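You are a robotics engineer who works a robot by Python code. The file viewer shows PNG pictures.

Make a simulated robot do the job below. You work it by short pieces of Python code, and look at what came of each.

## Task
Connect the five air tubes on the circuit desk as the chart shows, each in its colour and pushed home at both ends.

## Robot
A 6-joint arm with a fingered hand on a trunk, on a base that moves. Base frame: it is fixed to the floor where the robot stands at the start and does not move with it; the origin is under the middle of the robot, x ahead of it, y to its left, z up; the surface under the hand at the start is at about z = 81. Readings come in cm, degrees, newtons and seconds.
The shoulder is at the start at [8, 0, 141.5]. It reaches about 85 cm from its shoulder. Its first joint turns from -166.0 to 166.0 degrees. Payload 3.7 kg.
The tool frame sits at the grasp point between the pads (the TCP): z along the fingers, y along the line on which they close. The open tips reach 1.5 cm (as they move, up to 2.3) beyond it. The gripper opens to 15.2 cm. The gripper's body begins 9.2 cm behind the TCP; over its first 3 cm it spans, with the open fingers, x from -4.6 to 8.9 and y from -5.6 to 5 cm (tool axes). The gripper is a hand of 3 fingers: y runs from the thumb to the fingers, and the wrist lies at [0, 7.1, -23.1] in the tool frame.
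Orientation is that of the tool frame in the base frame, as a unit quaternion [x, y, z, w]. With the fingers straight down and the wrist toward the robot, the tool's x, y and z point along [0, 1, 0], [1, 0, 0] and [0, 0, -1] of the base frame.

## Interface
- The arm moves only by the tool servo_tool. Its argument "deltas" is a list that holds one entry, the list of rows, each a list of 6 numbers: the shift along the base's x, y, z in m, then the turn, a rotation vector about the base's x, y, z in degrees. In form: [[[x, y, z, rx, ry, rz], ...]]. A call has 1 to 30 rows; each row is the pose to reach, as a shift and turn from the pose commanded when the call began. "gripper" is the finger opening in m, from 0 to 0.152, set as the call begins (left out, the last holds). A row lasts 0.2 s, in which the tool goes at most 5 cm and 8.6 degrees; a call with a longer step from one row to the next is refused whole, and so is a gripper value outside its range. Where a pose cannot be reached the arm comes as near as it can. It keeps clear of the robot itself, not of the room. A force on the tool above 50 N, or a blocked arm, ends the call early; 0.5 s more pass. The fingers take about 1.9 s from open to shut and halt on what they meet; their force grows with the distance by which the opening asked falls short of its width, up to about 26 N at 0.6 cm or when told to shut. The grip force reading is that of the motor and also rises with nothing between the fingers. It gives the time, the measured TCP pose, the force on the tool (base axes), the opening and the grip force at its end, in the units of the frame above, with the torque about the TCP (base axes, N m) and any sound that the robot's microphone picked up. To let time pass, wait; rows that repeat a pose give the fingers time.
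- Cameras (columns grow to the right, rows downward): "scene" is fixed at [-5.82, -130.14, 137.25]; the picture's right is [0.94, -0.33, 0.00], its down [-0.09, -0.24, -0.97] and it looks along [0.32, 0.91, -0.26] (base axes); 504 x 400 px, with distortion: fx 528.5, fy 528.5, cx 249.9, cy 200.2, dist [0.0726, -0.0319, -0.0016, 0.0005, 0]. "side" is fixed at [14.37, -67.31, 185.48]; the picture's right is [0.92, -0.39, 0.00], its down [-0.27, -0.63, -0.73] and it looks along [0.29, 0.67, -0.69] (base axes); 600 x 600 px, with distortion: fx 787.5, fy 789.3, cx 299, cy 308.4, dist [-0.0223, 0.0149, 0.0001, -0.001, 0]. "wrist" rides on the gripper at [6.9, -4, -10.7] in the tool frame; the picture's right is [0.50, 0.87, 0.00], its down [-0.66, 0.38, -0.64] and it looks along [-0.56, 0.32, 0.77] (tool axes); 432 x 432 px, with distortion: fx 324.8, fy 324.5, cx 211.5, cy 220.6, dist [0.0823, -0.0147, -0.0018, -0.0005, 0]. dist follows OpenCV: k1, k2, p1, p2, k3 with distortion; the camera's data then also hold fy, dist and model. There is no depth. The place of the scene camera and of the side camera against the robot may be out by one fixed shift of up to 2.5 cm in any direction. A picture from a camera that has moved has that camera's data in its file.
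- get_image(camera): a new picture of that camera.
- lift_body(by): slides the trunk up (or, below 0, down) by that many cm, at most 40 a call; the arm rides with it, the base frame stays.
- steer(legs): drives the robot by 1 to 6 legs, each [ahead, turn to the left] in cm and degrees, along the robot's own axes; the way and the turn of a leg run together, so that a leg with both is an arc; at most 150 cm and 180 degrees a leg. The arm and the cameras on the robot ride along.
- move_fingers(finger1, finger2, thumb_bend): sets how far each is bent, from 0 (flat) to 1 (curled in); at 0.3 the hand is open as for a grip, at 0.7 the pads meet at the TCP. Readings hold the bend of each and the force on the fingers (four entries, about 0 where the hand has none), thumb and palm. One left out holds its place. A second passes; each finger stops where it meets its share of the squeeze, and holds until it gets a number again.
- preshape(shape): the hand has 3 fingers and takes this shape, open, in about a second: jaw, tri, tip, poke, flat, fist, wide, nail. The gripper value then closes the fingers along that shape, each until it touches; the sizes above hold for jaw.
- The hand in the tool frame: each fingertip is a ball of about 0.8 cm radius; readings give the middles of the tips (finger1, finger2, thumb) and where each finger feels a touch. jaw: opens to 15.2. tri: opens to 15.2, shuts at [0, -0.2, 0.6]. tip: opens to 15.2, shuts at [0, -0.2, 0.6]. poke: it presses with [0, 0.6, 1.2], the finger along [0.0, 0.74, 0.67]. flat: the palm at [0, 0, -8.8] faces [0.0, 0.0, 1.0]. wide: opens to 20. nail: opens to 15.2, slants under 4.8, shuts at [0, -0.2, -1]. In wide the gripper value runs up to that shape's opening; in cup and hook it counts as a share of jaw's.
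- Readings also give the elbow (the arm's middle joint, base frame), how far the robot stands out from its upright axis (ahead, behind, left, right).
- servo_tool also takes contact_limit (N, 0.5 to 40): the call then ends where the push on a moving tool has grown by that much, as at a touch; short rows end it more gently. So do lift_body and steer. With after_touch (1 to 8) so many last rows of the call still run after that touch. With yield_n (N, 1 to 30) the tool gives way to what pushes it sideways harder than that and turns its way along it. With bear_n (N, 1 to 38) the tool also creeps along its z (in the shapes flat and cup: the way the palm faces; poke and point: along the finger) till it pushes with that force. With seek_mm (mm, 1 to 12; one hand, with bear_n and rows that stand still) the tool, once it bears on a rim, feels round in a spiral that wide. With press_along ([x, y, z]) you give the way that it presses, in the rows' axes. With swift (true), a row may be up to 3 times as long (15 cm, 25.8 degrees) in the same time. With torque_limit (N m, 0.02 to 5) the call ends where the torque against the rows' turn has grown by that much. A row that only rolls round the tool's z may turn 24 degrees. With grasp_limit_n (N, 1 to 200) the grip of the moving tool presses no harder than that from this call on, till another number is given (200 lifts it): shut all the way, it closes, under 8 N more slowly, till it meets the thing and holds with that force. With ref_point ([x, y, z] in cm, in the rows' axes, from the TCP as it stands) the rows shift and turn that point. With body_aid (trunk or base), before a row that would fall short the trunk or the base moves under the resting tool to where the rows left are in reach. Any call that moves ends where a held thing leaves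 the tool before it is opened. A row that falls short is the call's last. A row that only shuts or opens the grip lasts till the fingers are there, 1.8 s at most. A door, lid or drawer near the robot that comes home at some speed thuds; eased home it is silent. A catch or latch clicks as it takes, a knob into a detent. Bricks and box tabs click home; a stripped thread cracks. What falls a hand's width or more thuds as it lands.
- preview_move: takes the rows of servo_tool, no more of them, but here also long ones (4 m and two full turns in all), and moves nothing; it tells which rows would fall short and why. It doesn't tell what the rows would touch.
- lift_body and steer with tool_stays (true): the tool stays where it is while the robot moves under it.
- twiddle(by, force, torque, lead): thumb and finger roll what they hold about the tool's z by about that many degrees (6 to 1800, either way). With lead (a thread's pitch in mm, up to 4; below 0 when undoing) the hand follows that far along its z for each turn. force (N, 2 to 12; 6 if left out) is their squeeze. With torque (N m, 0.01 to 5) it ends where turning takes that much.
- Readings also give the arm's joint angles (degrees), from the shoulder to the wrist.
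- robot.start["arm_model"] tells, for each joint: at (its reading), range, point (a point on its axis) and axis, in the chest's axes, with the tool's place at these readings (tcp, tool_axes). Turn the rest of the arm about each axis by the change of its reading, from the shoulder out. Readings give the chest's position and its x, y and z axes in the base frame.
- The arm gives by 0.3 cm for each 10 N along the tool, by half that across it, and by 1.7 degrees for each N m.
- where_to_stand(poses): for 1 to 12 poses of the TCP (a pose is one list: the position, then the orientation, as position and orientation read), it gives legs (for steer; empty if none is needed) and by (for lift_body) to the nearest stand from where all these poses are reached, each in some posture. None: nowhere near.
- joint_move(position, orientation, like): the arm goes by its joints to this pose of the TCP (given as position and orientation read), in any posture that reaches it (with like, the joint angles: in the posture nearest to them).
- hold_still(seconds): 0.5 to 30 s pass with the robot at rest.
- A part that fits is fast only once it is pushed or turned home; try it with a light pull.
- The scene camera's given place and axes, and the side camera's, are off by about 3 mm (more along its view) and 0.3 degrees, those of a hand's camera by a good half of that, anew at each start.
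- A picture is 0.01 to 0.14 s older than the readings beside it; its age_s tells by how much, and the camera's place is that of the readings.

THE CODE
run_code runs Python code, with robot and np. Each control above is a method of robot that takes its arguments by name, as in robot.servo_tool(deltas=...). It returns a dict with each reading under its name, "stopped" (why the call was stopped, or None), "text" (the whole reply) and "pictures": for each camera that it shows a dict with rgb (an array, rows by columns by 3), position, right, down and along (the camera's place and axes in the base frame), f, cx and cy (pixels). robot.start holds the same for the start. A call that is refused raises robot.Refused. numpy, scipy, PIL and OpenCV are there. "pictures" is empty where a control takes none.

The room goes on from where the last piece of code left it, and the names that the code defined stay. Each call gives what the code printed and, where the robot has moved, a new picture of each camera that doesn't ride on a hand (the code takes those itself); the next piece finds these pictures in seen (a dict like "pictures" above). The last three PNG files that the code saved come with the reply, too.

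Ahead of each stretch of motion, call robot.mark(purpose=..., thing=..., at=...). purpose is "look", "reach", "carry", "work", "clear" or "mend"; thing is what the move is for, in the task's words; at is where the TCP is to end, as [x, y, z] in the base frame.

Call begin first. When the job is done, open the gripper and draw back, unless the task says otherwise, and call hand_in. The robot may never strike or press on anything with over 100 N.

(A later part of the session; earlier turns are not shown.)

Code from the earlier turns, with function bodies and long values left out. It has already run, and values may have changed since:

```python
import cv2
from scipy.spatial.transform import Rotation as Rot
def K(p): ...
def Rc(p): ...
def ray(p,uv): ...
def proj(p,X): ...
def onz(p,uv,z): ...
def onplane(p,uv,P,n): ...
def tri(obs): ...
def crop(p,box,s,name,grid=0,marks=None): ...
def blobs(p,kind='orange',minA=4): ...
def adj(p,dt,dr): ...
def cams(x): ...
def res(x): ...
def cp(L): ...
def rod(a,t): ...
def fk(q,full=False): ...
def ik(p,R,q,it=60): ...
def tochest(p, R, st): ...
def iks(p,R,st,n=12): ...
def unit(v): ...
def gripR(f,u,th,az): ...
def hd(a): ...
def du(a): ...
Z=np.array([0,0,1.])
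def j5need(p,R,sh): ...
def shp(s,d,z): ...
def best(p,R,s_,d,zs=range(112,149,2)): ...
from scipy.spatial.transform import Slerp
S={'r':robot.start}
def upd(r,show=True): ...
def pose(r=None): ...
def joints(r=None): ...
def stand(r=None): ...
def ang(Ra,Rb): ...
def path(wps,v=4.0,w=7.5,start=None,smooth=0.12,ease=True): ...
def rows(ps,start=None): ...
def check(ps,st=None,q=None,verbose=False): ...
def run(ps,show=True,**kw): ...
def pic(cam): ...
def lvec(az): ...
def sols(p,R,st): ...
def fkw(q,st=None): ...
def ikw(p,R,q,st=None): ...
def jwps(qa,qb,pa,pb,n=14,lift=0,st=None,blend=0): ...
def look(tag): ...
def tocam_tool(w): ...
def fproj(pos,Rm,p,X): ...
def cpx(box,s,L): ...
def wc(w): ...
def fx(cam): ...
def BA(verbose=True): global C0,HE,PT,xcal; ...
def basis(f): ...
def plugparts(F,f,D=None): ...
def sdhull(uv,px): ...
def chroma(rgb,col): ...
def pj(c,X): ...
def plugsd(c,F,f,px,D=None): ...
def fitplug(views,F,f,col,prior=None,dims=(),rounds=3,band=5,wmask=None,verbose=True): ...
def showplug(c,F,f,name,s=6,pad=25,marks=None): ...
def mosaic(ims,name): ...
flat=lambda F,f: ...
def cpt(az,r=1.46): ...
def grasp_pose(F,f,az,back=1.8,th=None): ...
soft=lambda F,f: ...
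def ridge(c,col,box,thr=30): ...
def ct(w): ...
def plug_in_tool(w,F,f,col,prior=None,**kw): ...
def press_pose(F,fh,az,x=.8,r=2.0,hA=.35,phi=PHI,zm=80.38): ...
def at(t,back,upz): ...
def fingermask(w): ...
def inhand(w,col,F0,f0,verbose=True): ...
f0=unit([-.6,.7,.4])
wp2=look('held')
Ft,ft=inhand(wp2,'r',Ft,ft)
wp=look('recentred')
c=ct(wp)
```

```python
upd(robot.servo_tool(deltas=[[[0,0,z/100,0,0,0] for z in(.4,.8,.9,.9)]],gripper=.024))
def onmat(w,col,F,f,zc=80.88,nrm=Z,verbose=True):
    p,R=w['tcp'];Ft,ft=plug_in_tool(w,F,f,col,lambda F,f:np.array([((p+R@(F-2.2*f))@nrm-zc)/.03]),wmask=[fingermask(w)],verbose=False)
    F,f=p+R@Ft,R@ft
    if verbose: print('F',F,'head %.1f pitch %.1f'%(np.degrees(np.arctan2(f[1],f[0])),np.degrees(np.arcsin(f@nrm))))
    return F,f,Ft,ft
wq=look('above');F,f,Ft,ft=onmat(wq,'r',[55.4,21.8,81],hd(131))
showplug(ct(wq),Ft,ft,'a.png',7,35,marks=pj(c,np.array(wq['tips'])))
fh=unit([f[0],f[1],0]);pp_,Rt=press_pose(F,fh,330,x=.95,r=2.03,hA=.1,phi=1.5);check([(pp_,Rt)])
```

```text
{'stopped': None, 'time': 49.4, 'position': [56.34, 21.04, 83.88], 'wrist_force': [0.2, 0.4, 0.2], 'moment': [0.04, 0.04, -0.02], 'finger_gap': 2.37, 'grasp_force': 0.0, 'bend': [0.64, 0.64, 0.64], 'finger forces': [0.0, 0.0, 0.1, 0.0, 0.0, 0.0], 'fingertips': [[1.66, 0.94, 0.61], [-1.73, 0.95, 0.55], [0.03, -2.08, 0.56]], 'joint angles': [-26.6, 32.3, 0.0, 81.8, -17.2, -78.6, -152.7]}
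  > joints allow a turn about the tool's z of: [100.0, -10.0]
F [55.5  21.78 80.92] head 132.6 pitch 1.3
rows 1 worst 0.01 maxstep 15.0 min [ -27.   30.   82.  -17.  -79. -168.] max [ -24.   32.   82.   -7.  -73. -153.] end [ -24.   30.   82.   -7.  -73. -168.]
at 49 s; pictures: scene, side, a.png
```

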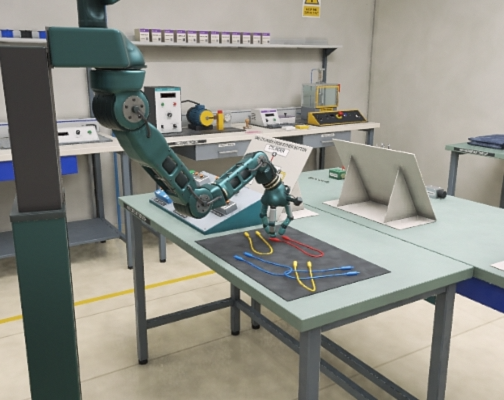

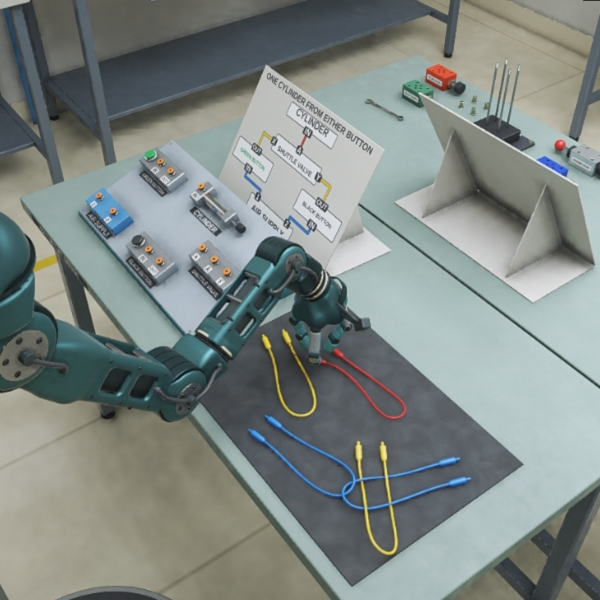

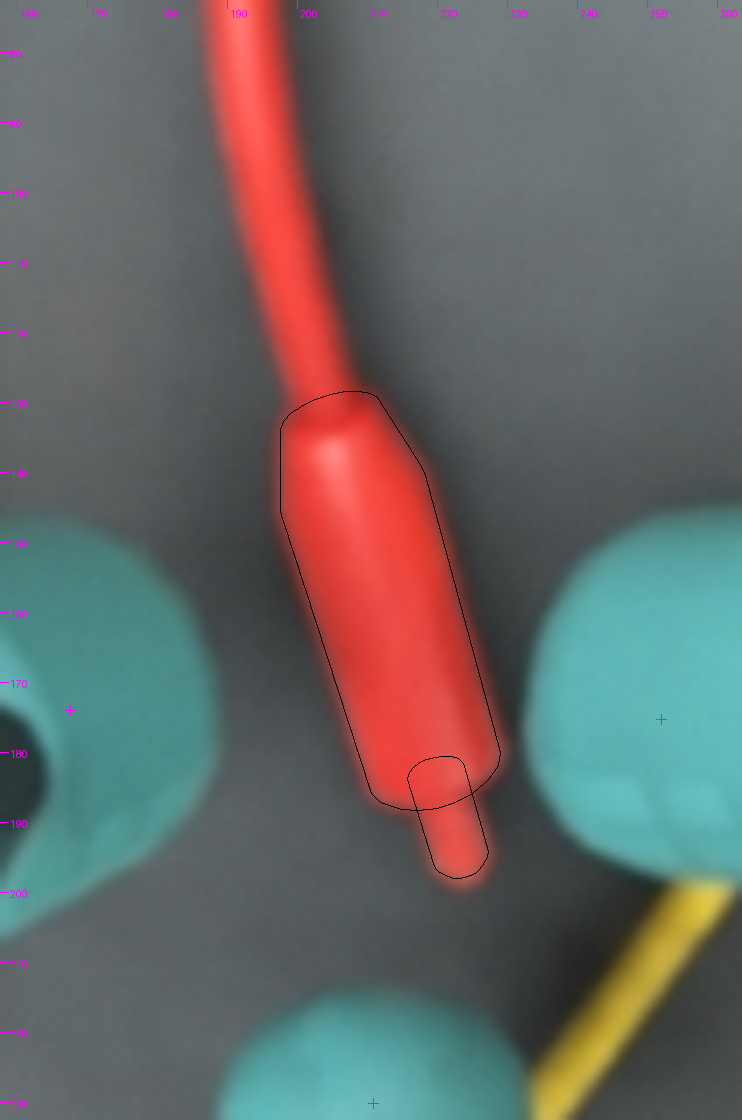

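```python
pp_,Rt=press_pose(F,fh,330,x=.9,r=2.2,hA=.12,phi=2);print(pp_)
p,R=pose();Rh=Slerp([0,1],Rot.from_matrix([R,Rt]))
ps=[(p+(pp_+1.4*Z-p)*t,Rh(t).as_matrix()) for t in(.35,.75,1)]+[(pp_+z*Z,Rt) for z in(1.0,.6,.3,.1,-.1,-.3)]
run(ps,gripper=.028,contact_limit=3)
def pressed(col='r',name='a.png'):
    w=look('nose pressed');c=ct(w);p,R=pose();up=R.T@Z;fT=unit(-lvec(330)-(-lvec(330)@up)*up);hm=np.array(w['tips'])[2]@up-1.0
    Ft,ft=fitplug([c],cpt(330,2)+2*fT-.5*up,unit(fT-.3*up),col,lambda F,f:np.array([(F@up-hm-.48)/.05]),wmask=[fingermask(w)],verbose=False)
    print(Ft,'pitch %.1f yaw %.1f'%(np.degrees(np.arcsin(ft@up)),np.degrees(np.arcsin(ft@np.cross(up,fT)))))
    for t in np.array(w['tips']):
        d=t-Ft;print('  ahead %.2f left %.2f h %.2f'%(d@fT,d@np.cross(up,fT),t@up-hm))
    showplug(c,Ft,ft,name,6,30);return Ft,ft
Ft,ft=pressed()
```

```text
[56.39 20.81 82.05]
{'stopped': "stopped in row 9: the force on the tool changed by as much as was asked; the commanded pose now lies on the row's line, as far along as the tool got", 'time': 51.9, 'position': [56.39, 20.86, 81.94], 'wrist_force': [-0.1, 0.1, 0.8], 'moment': [0.03, 0.02, -0.01], 'finger_gap': 2.82, 'grasp_force': 0.1, 'bend': [0.63, 0.63, 0.63], 'finger forces': [0.1, 1.6, 0.0, 0.1, 0.0, 0.0], 'fingertips': [[1.92, 1.02, 0.6], [-1.98, 1.07, 0.61], [0.1, -2.27, 0.55]], 'joint angles': [-24.1, 30.7, 0.0, 80.6, -6.3, -72.9, -167.9]}
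  > touch: [-, [-1.74, 1.0, 1.35], -]
  > joints allow a turn about the tool's z of: [110.0, 0.0]
  > stopped in row 9: the force on the tool changed by as much as was asked; the commanded pose now lies on the row's line, as far along as the tool got
[-0.99  0.62  1.17] pitch -20.2 yaw -2.0
  ahead -2.34 left 1.80 h 0.97
  ahead 1.06 left -0.11 h 1.07
  ahead -2.41 left -1.96 h 1.00
at 52 s; pictures: scene, side, a.png
```

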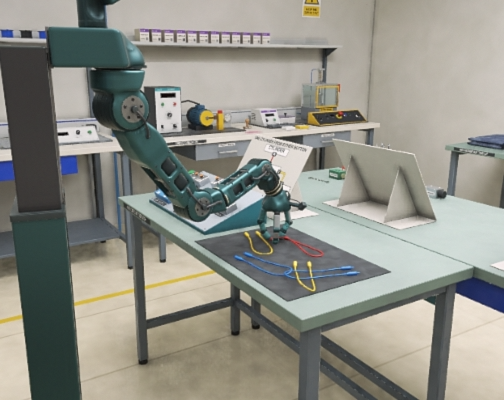

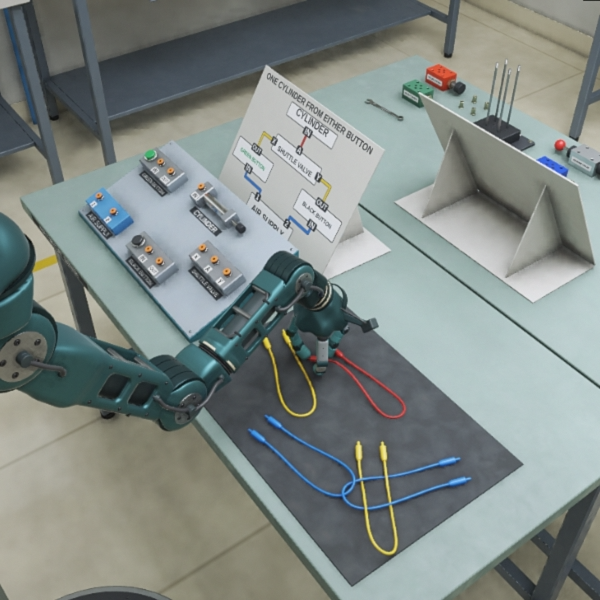

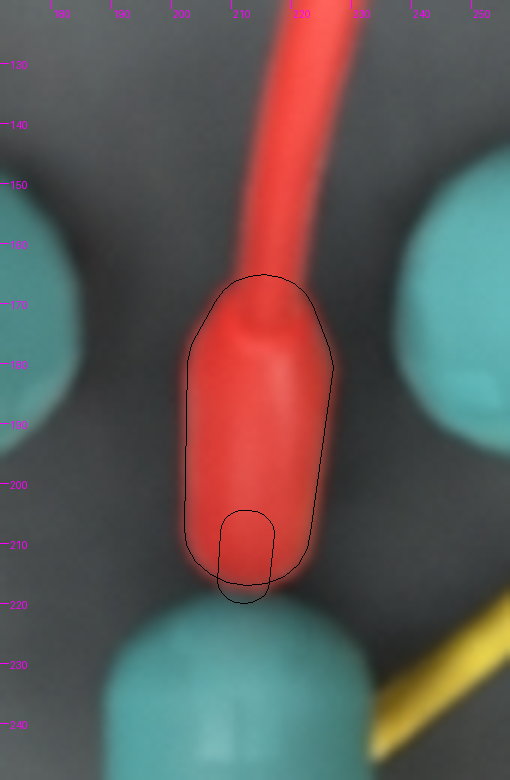

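```python
upd(robot.move_fingers(finger1=.73,thumb_bend=.68))
wa=look('pinched')
robot.mark(purpose='carry',thing='red tube, first end',at=[45,45.7,92])
upd(robot.servo_tool(deltas=[[[0,0,z/100,0,0,0] for z in(.6,1.5,2.5)]]))
wp=look('lifted');c=ct(wp)
Ft,ft=inhand(wp,'r',Ft,ft)
mosaic([crop(wa,(170,130,255,250),6,None,10),showplug(c,Ft,ft,None,6,30,marks=pj(c,np.array(wp['tips'])))],'a.png')
```

```text
{'stopped': None, 'time': 53.2, 'position': [56.39, 20.9, 82.09], 'wrist_force': [0.6, -0.2, 2.9], 'moment': [0.02, 0.08, -0.02], 'finger_gap': 0.81, 'grasp_force': 4.0, 'bend': [0.67, 0.62, 0.68], 'finger forces': [3.0, 2.6, 0.0, 0.0, 2.3, 0.1], 'fingertips': [[1.21, 0.7, 0.76], [-1.91, 1.1, 0.72], [0.07, -1.41, 0.56]], 'joint angles': [-24.1, 30.7, 0.0, 80.6, -6.2, -72.9, -167.9]}
  > mean force: [-0.22, 0.28, 2.26]
  > touch: [[0.99, 0.15, 0.59], [-1.69, 1.0, 1.42], [0.24, -0.66, 0.63]]
{'stopped': None, 'time': 54.3, 'position': [56.45, 20.92, 84.5], 'wrist_force': [-1.7, 0.2, -0.4], 'moment': [0.01, 0.03, -0.01], 'finger_gap': 0.75, 'grasp_force': 4.9, 'bend': [0.67, 0.62, 0.69], 'finger forces': [4.3, 0.5, 0.0, 0.1, 4.4, 0.1], 'fingertips': [[1.21, 0.7, 0.76], [-1.99, 1.04, 0.74], [0.06, -1.23, 0.69]], 'joint angles': [-24.1, 32.0, 0.0, 83.9, -6.2, -77.5, -168.4]}
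  > touch: [[0.84, 0.25, 0.66], [-1.8, 1.12, 1.55], [0.34, -0.63, 0.71]]
  > joints allow a turn about the tool's z of: [120.0, 0.0]
F [-1.49  0.86  1.95] f [-83.45  44.16  32.95] theta 70.8 az 152.1 L 2.68 off [-0.1   0.06 -0.34] f.ax -2.2
at 54 s; pictures: scene, side, a.png
```

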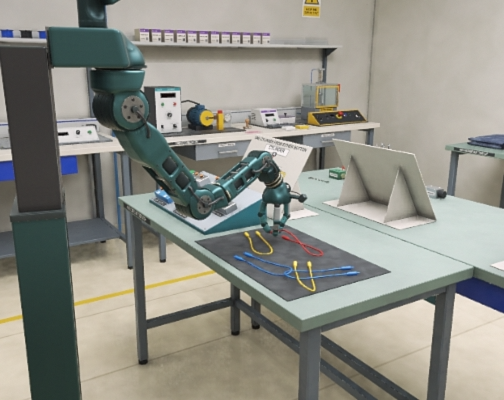

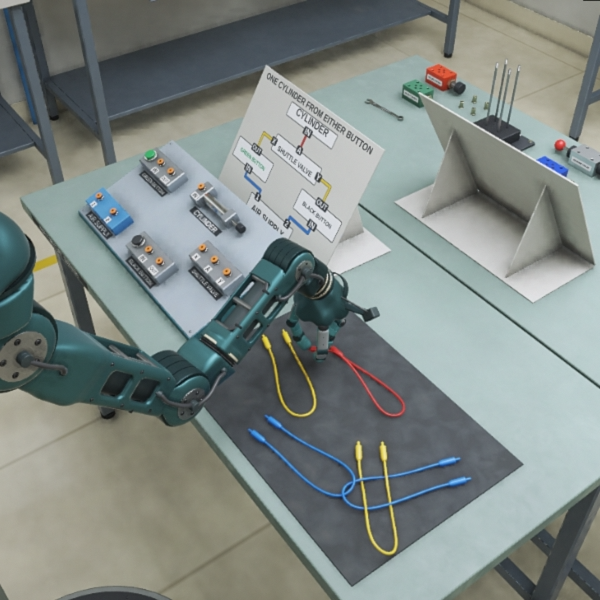

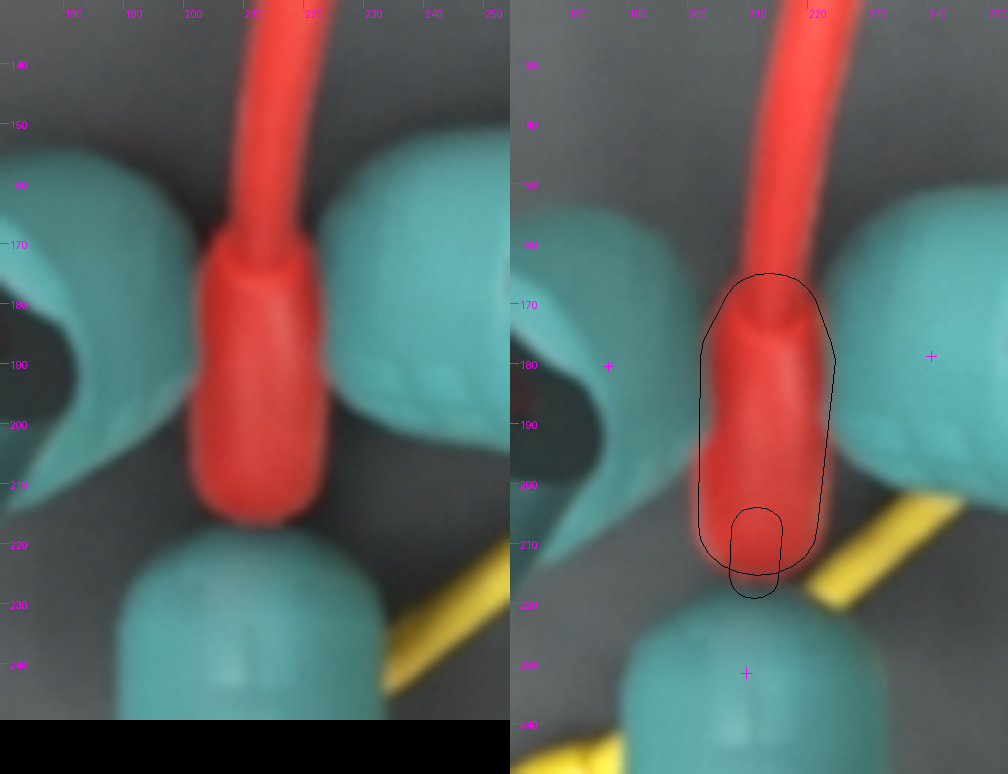

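```python
upd(robot.move_fingers(finger2=.68))
wp=look('swung');c=ct(wp)
crop(wp,(150,110,275,260),7,'a.png',10,marks=pj(c,np.array(wp['tips'])));crop(pic('scene'),(255,205,315,255),16,'c.png',10)
```

```text
{'stopped': None, 'time': 55.2, 'position': [56.45, 20.91, 84.48], 'wrist_force': [-1.3, -0.7, -0.2], 'moment': [0.02, -0.01, 0.03], 'finger_gap': 0.75, 'grasp_force': 4.1, 'bend': [0.67, 0.63, 0.67], 'finger forces': [3.4, 1.3, 0.1, 0.0, 3.4, 0.0], 'fingertips': [[1.21, 0.7, 0.76], [-1.76, 0.95, 0.85], [0.07, -1.37, 0.59]], 'joint angles': [-24.1, 32.0, 0.0, 83.8, -6.2, -77.4, -168.4]}
  > mean force: [0.01, 0.03, 0.1]
  > touch: [[0.76, 0.1, 0.66], [-1.71, 0.94, 1.71], [0.26, -0.64, 0.63]]
at 55 s; pictures: scene, side, a.png, c.png
```

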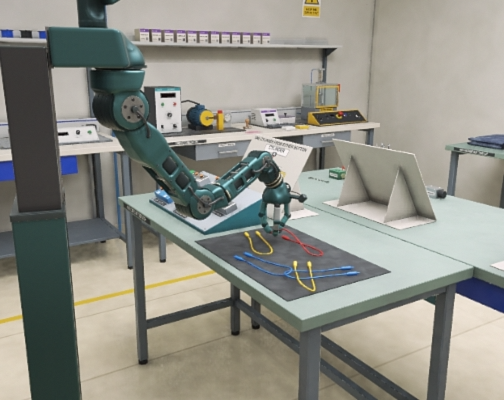

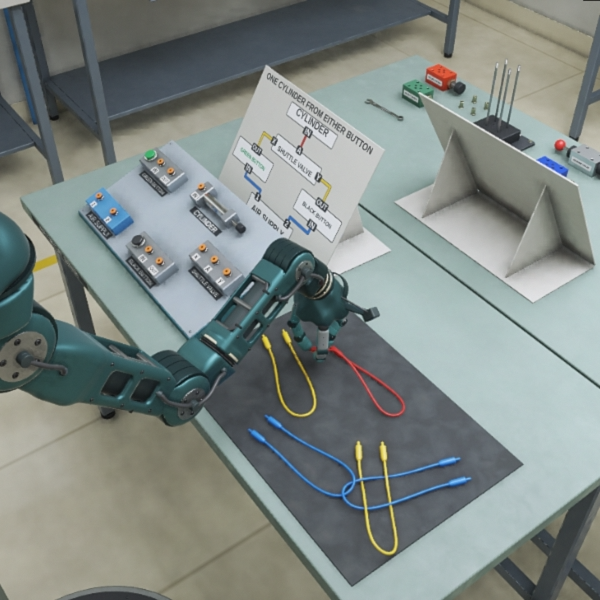

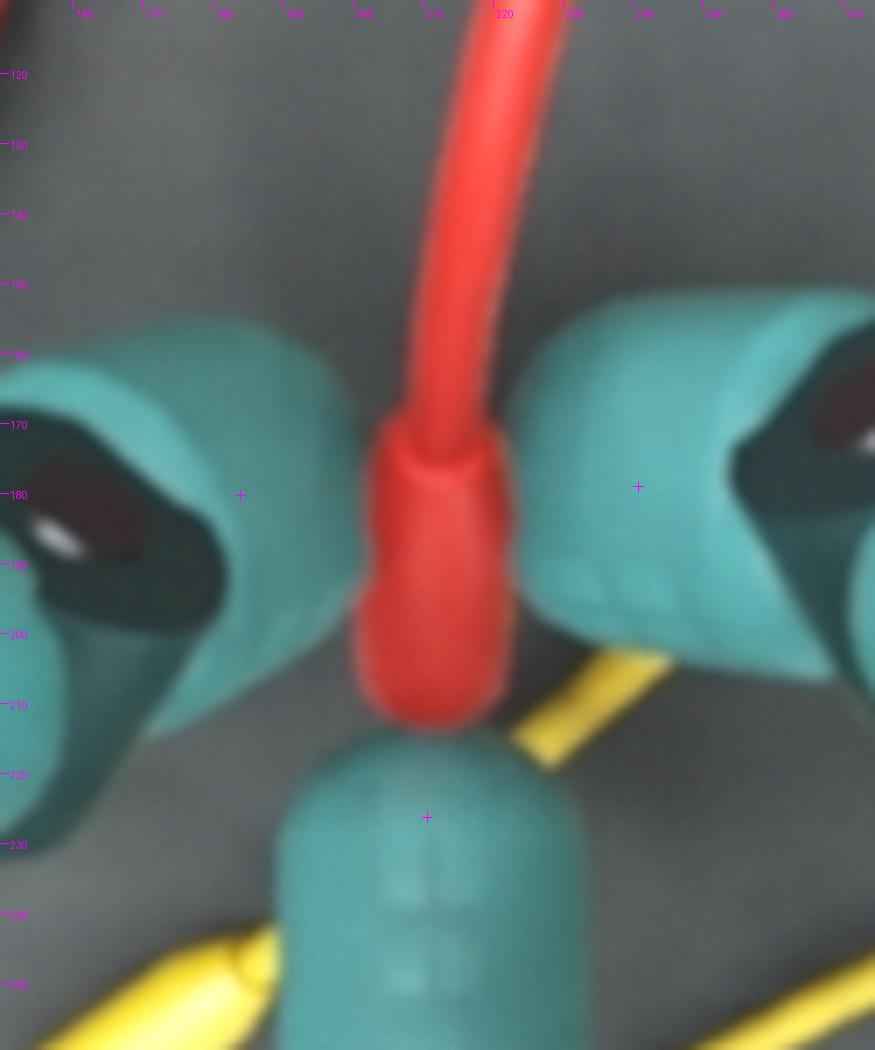

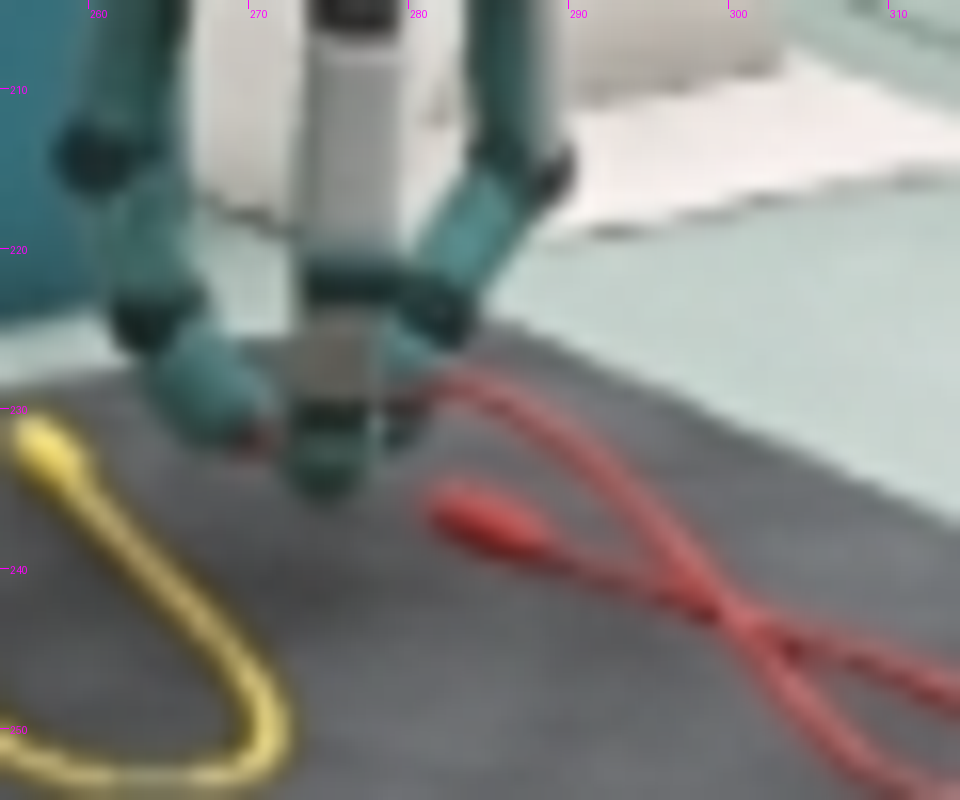

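```python
upd(robot.servo_tool(deltas=[[[0,0,z/100,0,0,0] for z in(.3,.6)]],grasp_limit_n=20))
upd(robot.move_fingers(finger2=.70))
wp=look('swung');c=ct(wp)
crop(wp,(150,110,275,260),7,'a.png',10,marks=pj(c,np.array(wp['tips'])));crop(pic('scene'),(255,205,315,255),16,'c.png',10)
```

```text
{'stopped': None, 'time': 56.0, 'position': [56.53, 21.12, 85.06], 'wrist_force': [-0.3, -0.1, -0.2], 'moment': [0.0, 0.02, 0.02], 'finger_gap': 0.74, 'grasp_force': 4.8, 'bend': [0.67, 0.63, 0.68], 'finger forces': [3.7, 1.6, 0.1, 0.1, 4.0, 0.1], 'fingertips': [[1.21, 0.7, 0.76], [-1.84, 1.09, 0.83], [-0.05, -1.29, 0.69]], 'joint angles': [-24.1, 32.3, 0.0, 84.5, -6.2, -78.3, -168.5]}
  > touch: [[0.86, 0.0, 0.74], [-1.64, 1.04, 1.72], [0.32, -0.72, 0.67]]
  > joints allow a turn about the tool's z of: [120.0, 0.0]
{'stopped': None, 'time': 57.0, 'position': [56.52, 21.11, 85.05], 'wrist_force': [0.2, 0.4, 0.5], 'moment': [0.0, -0.03, 0.0], 'finger_gap': 0.73, 'grasp_force': 5.0, 'bend': [0.67, 0.64, 0.67], 'finger forces': [3.9, 1.7, 0.0, 0.0, 4.3, 0.0], 'fingertips': [[1.21, 0.7, 0.76], [-1.61, 0.88, 1.03], [0.04, -1.15, 0.6]], 'joint angles': [-24.1, 32.3, 0.0, 84.4, -6.2, -78.3, -168.5]}
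  > mean force: [-0.08, -0.05, -0.16]
  > touch: [[0.79, 0.1, 0.58], [-0.99, 0.53, 1.14], [0.31, -0.74, 0.56]]
at 57 s; pictures: scene, side, a.png, c.png
```

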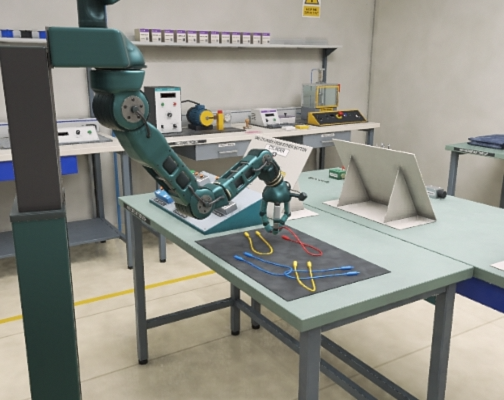

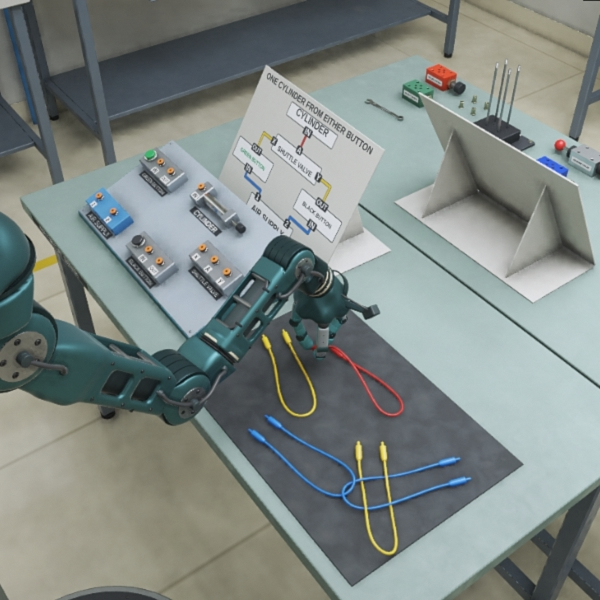

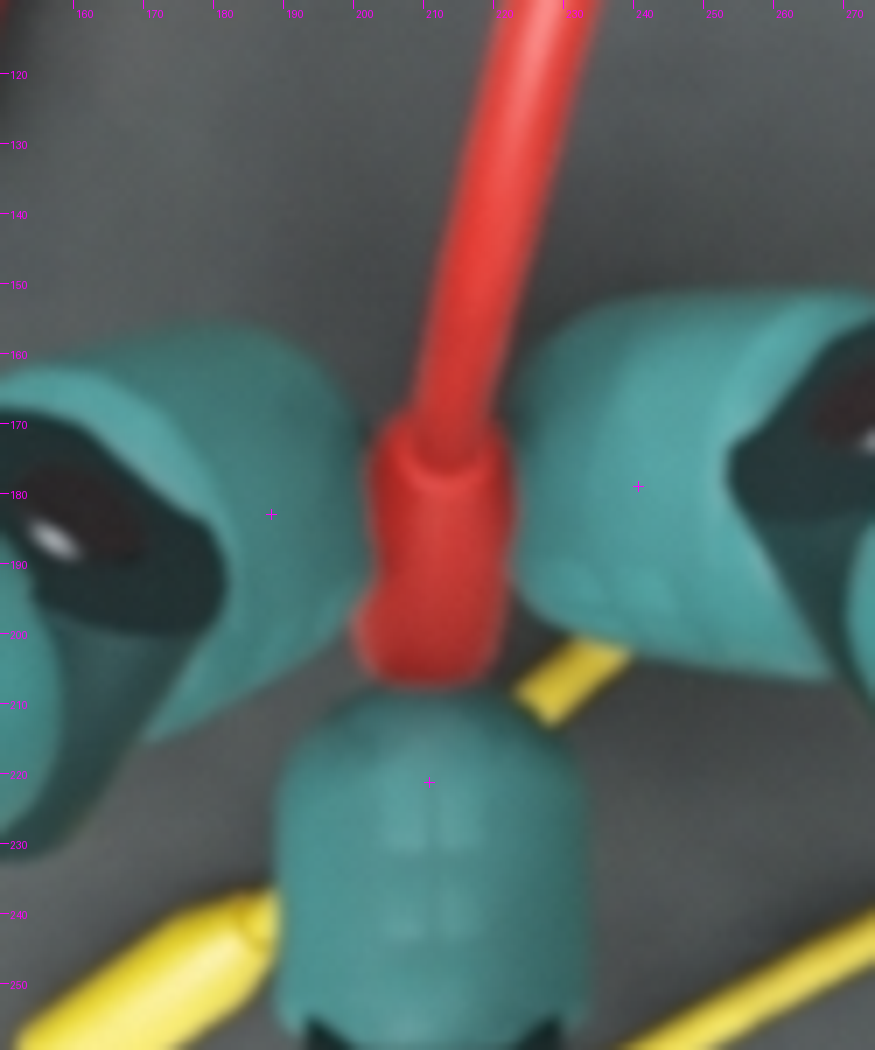

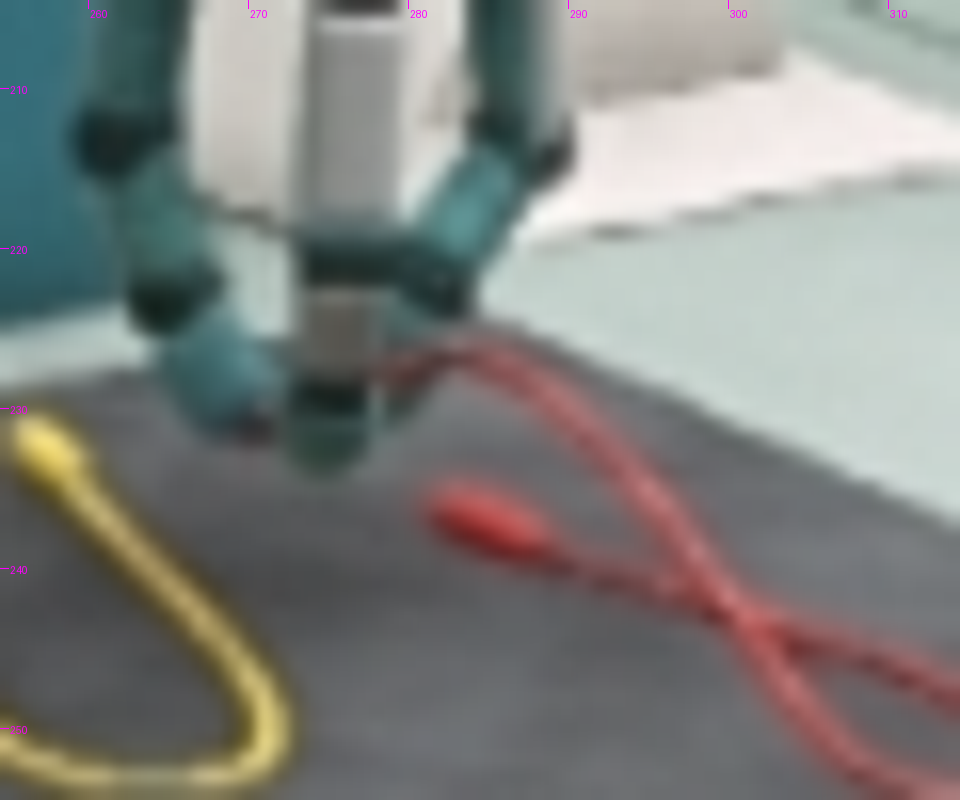

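```python
upd(robot.move_fingers(finger1=.75,finger2=.76))
wp=look('swung');c=ct(wp)
crop(wp,(150,110,275,260),7,'a.png',10,marks=pj(c,np.array(wp['tips'])));crop(pic('scene'),(255,205,315,255),16,'c.png',10)
```

```text
{'stopped': None, 'time': 58.0, 'position': [56.51, 21.11, 85.05], 'wrist_force': [0.1, -0.7, 0.2], 'moment': [-0.01, 0.03, 0.0], 'finger_gap': 0.6, 'grasp_force': 10.7, 'bend': [0.69, 0.69, 0.68], 'finger forces': [9.1, 3.2, 0.1, 0.0, 10.1, 0.1], 'fingertips': [[0.9, 0.5, 0.6], [-0.87, 0.46, 0.69], [0.06, -1.4, 0.72]], 'joint angles': [-24.1, 32.3, 0.0, 84.4, -6.2, -78.3, -168.5]}
  > mean force: [-0.24, -0.14, -0.28]
  > touch: [[0.7, 0.1, 0.63], [-0.63, 0.37, 1.44], [0.3, -0.87, 0.68]]
at 58 s; pictures: scene, side, a.png, c.png
```

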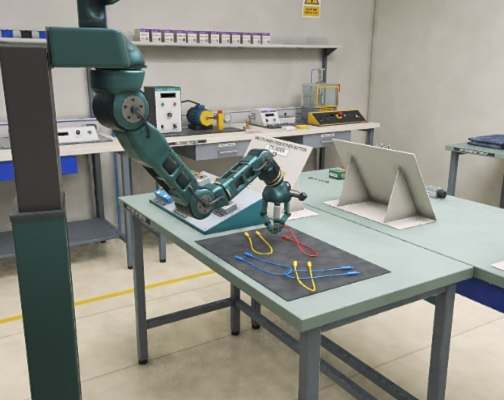

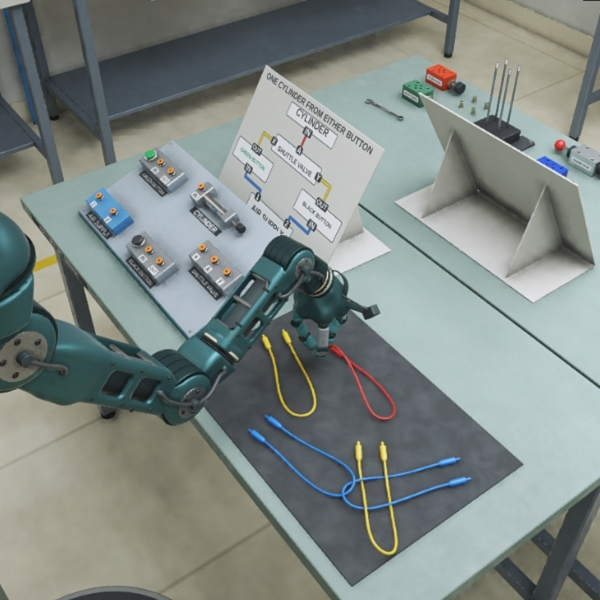

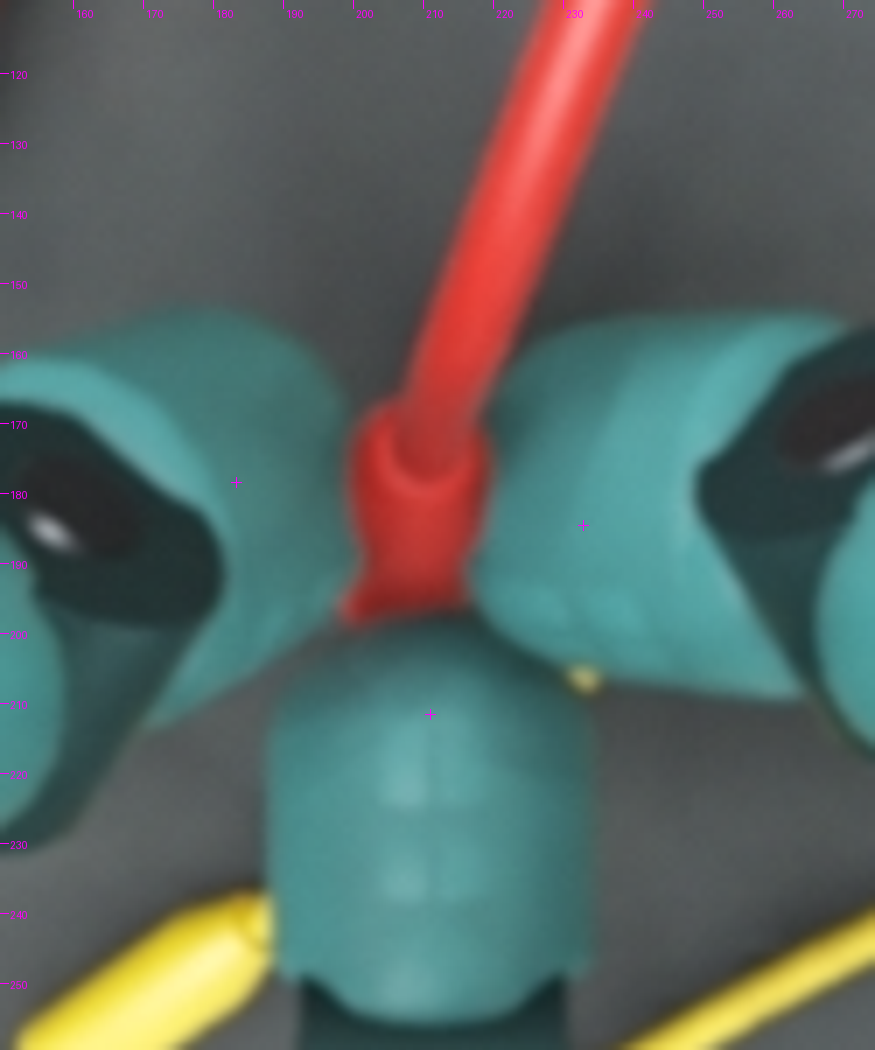

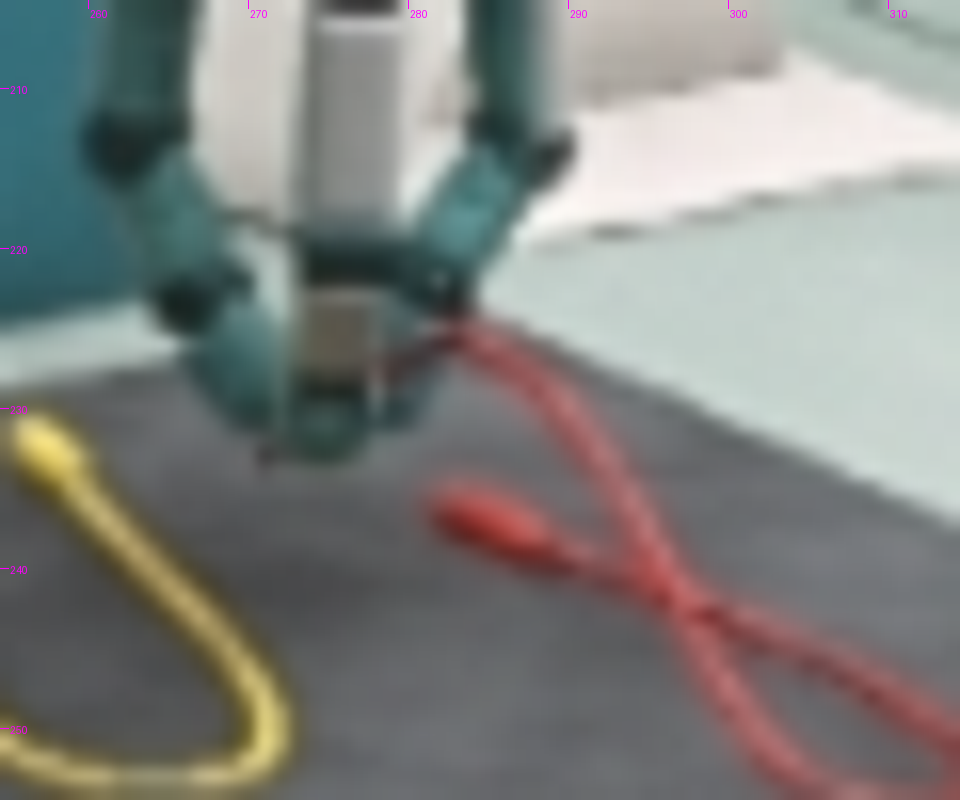

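```python
upd(robot.move_fingers(finger2=.79))
wp=look('swung');c=ct(wp)
crop(wp,(175,140,245,225),12,'a.png',5,marks=pj(c,np.array(wp['tips'])));crop(pic('scene'),(260,215,295,245),26,'c.png',5);crop(pic('side'),(295,325,355,385),15,'b.png',5)
print(S['r'].keys())
```

```text
{'stopped': None, 'time': 59.4, 'position': [56.51, 21.11, 85.06], 'wrist_force': [0.2, 0.0, 0.6], 'moment': [0.02, 0.01, -0.01], 'finger_gap': 0.32, 'grasp_force': 0.0, 'bend': [0.7, 0.72, 0.68], 'finger forces': [0.0, 0.1, 0.1, 0.0, 0.0, 0.1], 'fingertips': [[0.78, 0.41, 0.52], [-0.35, 0.3, 0.36], [0.0, -1.19, 0.58]], 'joint angles': [-24.1, 32.3, 0.0, 84.4, -6.2, -78.3, -168.5]}
  > mean force: [-0.27, -0.04, -0.27]
dict_keys(['stopped', 'text', 'time', 'position', 'orientation', 'wrist_force', 'mean force', 'moment', 'finger_gap', 'grasp_force', 'shape', 'bend', 'finger forces', 'fingertips', 'joint angles', 'elbow', 'trunk travel left (down, up)', 'robot x, y, heading', 'stands out', 'chest position', 'chest axes', 'pictures'])
at 59 s; pictures: scene, side, a.png, c.png, b.png
```

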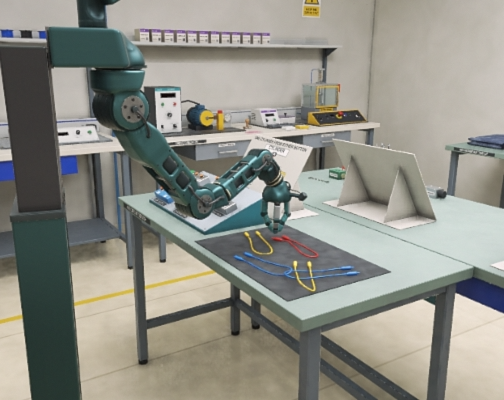

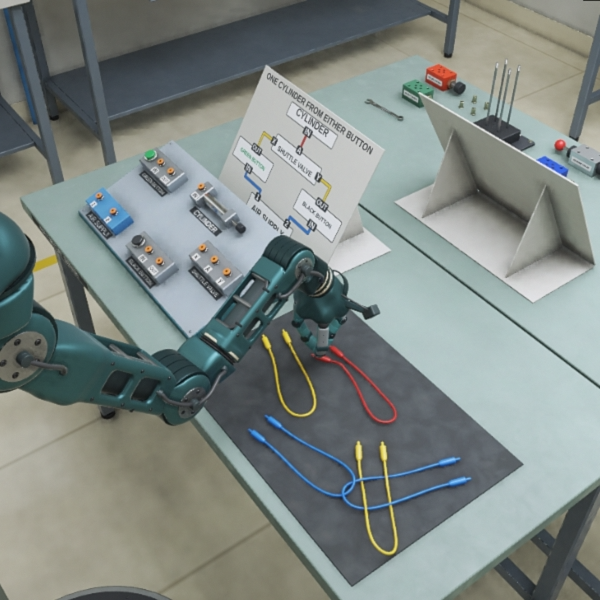

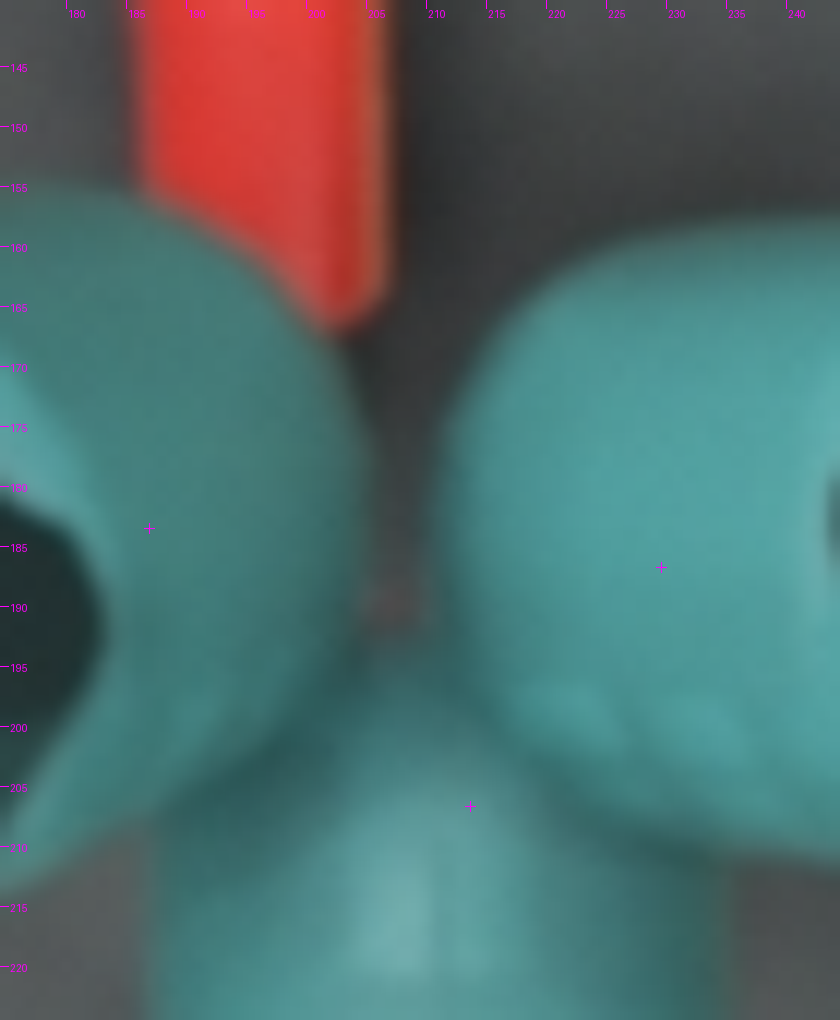

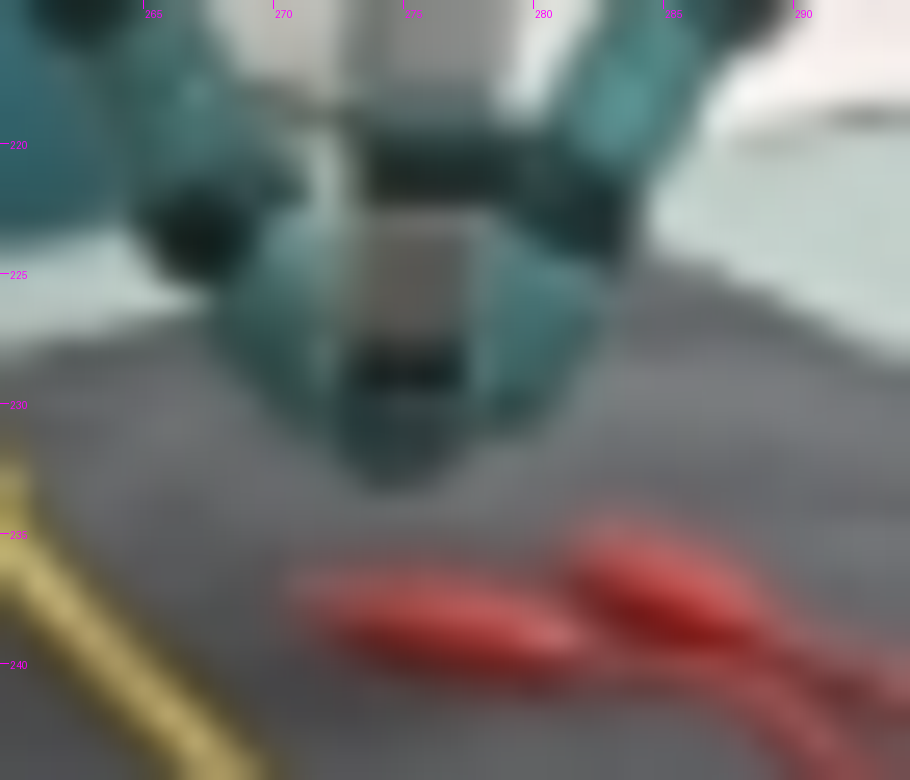

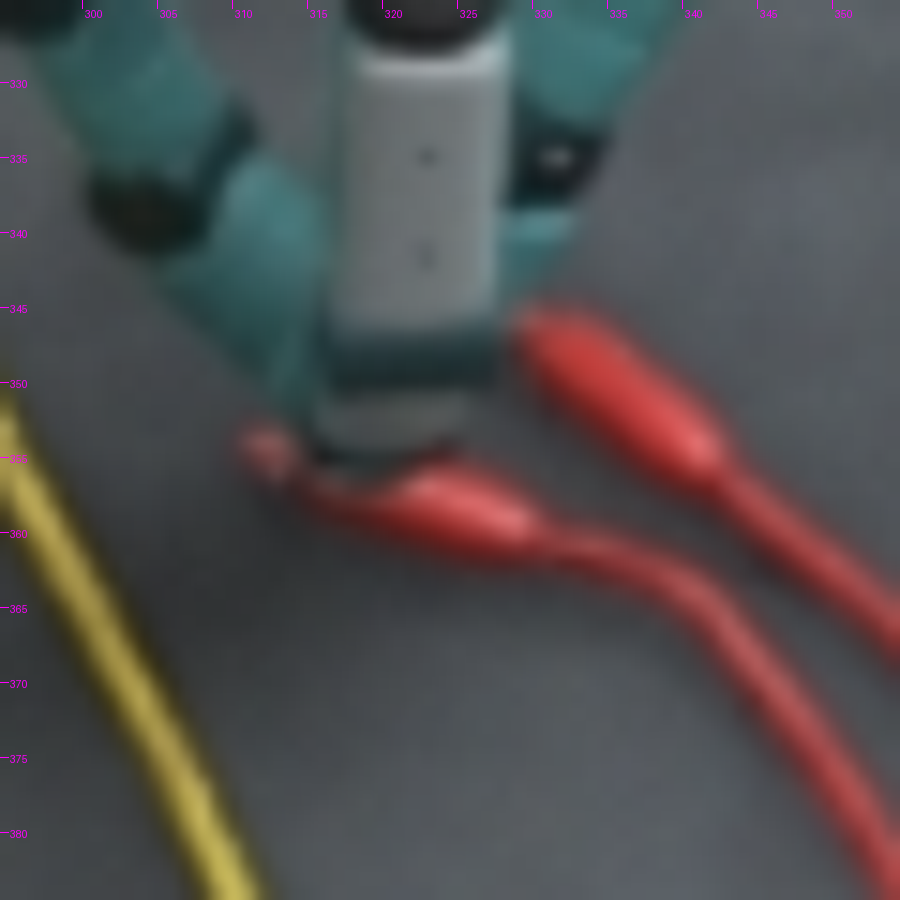

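```python
upd(robot.hold_still(seconds=.5))
wq=look('after pop');crop(wq,(110,40,320,260),5,'a.png',10)
F,f,Ft,ft=onmat(wq,'r',[55.9,20.5,81],hd(135))
```

```text
{'stopped': None, 'time': 59.9, 'position': [56.51, 21.11, 85.06], 'wrist_force': [0.3, -0.6, -0.4], 'moment': [0.0, 0.02, 0.01], 'finger_gap': 0.37, 'grasp_force': 0.1, 'bend': [0.7, 0.72, 0.68], 'finger forces': [0.1, 0.0, 0.0, 0.0, 0.1, 0.0], 'fingertips': [[0.78, 0.41, 0.52], [-0.35, 0.3, 0.36], [0.0, -1.19, 0.58]], 'joint angles': [-24.1, 32.3, 0.0, 84.4, -6.2, -78.3, -168.5]}
  > mean force: [0.14, -0.1, 0.29]
F [58.18 20.1  85.02] head 139.1 pitch 66.8
at 60 s; pictures: scene, side, a.png
```

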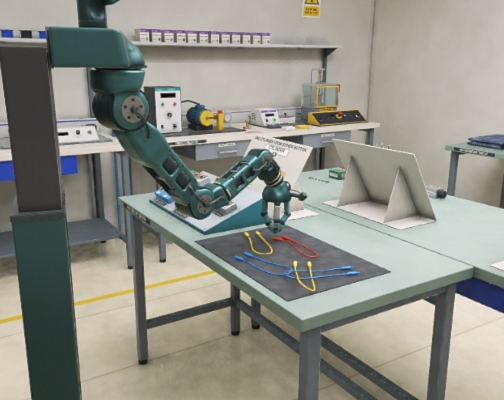

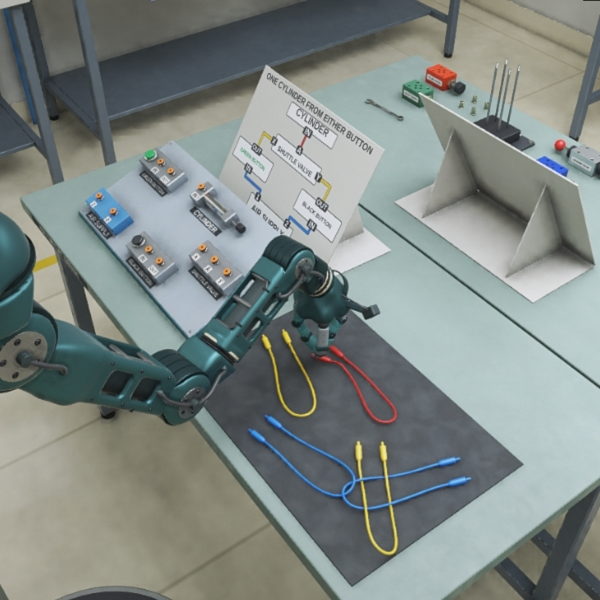

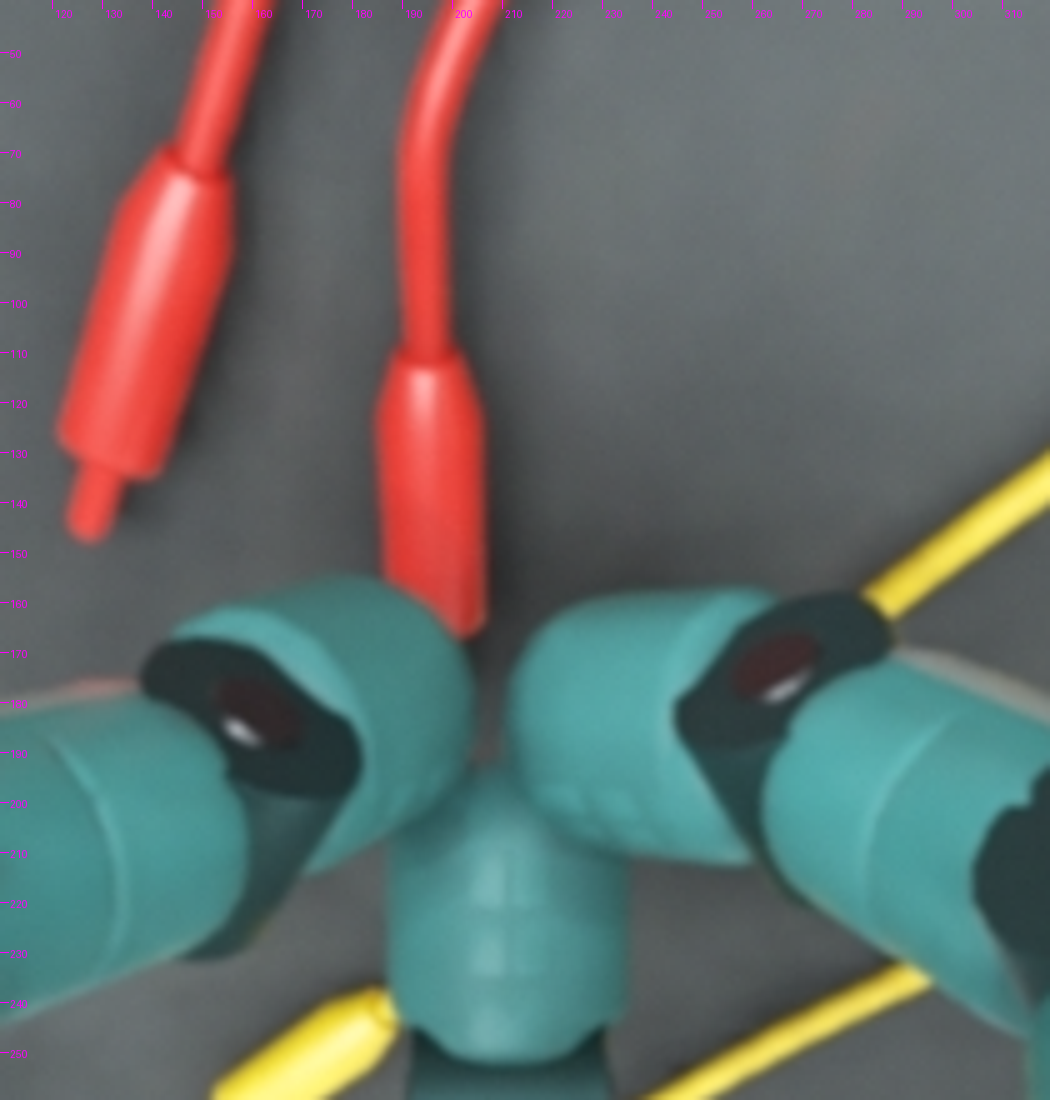

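```python
robot.mark(purpose='mend',thing='red tube, first end',at=[57.0,20.7,82])
c=wc(wq);a=onz(c,(196.5,165),80.9);b=onz(c,(195,112),80.9);print(a,b)
p,R=pose()
run([(p+np.array([.3,0,-.5]),R),(p+np.array([.5,0,-1.0]),R),(p+np.array([.5,0,-1.0]),R),(p+np.array([.5,0,-1.0]),R)],gripper=.028,show=False)
wq=look('above');F,f,Ft,ft=onmat(wq,'r',a,unit(a-b))
showplug(ct(wq),Ft,ft,'a.png',7,35,marks=pj(ct(wq),np.array(wq['tips'])))
fh=unit([f[0],f[1],0]);pp_,Rt=press_pose(F,fh,330,x=.9,r=2.2,hA=.12,phi=2);check([(pp_,Rt)]);print(S['r']['fingertips'])
```

```text
[56.49 22.1  80.9 ] [58.37 20.   80.9 ]
F [56.53 21.92 80.89] head 132.2 pitch 0.9
rows 1 worst 0.0 maxstep 4.0 min [ -24.   32.   78.   -6.  -76. -168.] max [ -24.   32.   82.   -6.  -72. -168.] end [ -24.   32.   78.   -6.  -72. -168.]
[[1.87, 1.06, 0.65], [-1.92, 1.11, 0.65], [0.04, -2.21, 0.56]]
at 61 s; pictures: scene, side, a.png
```

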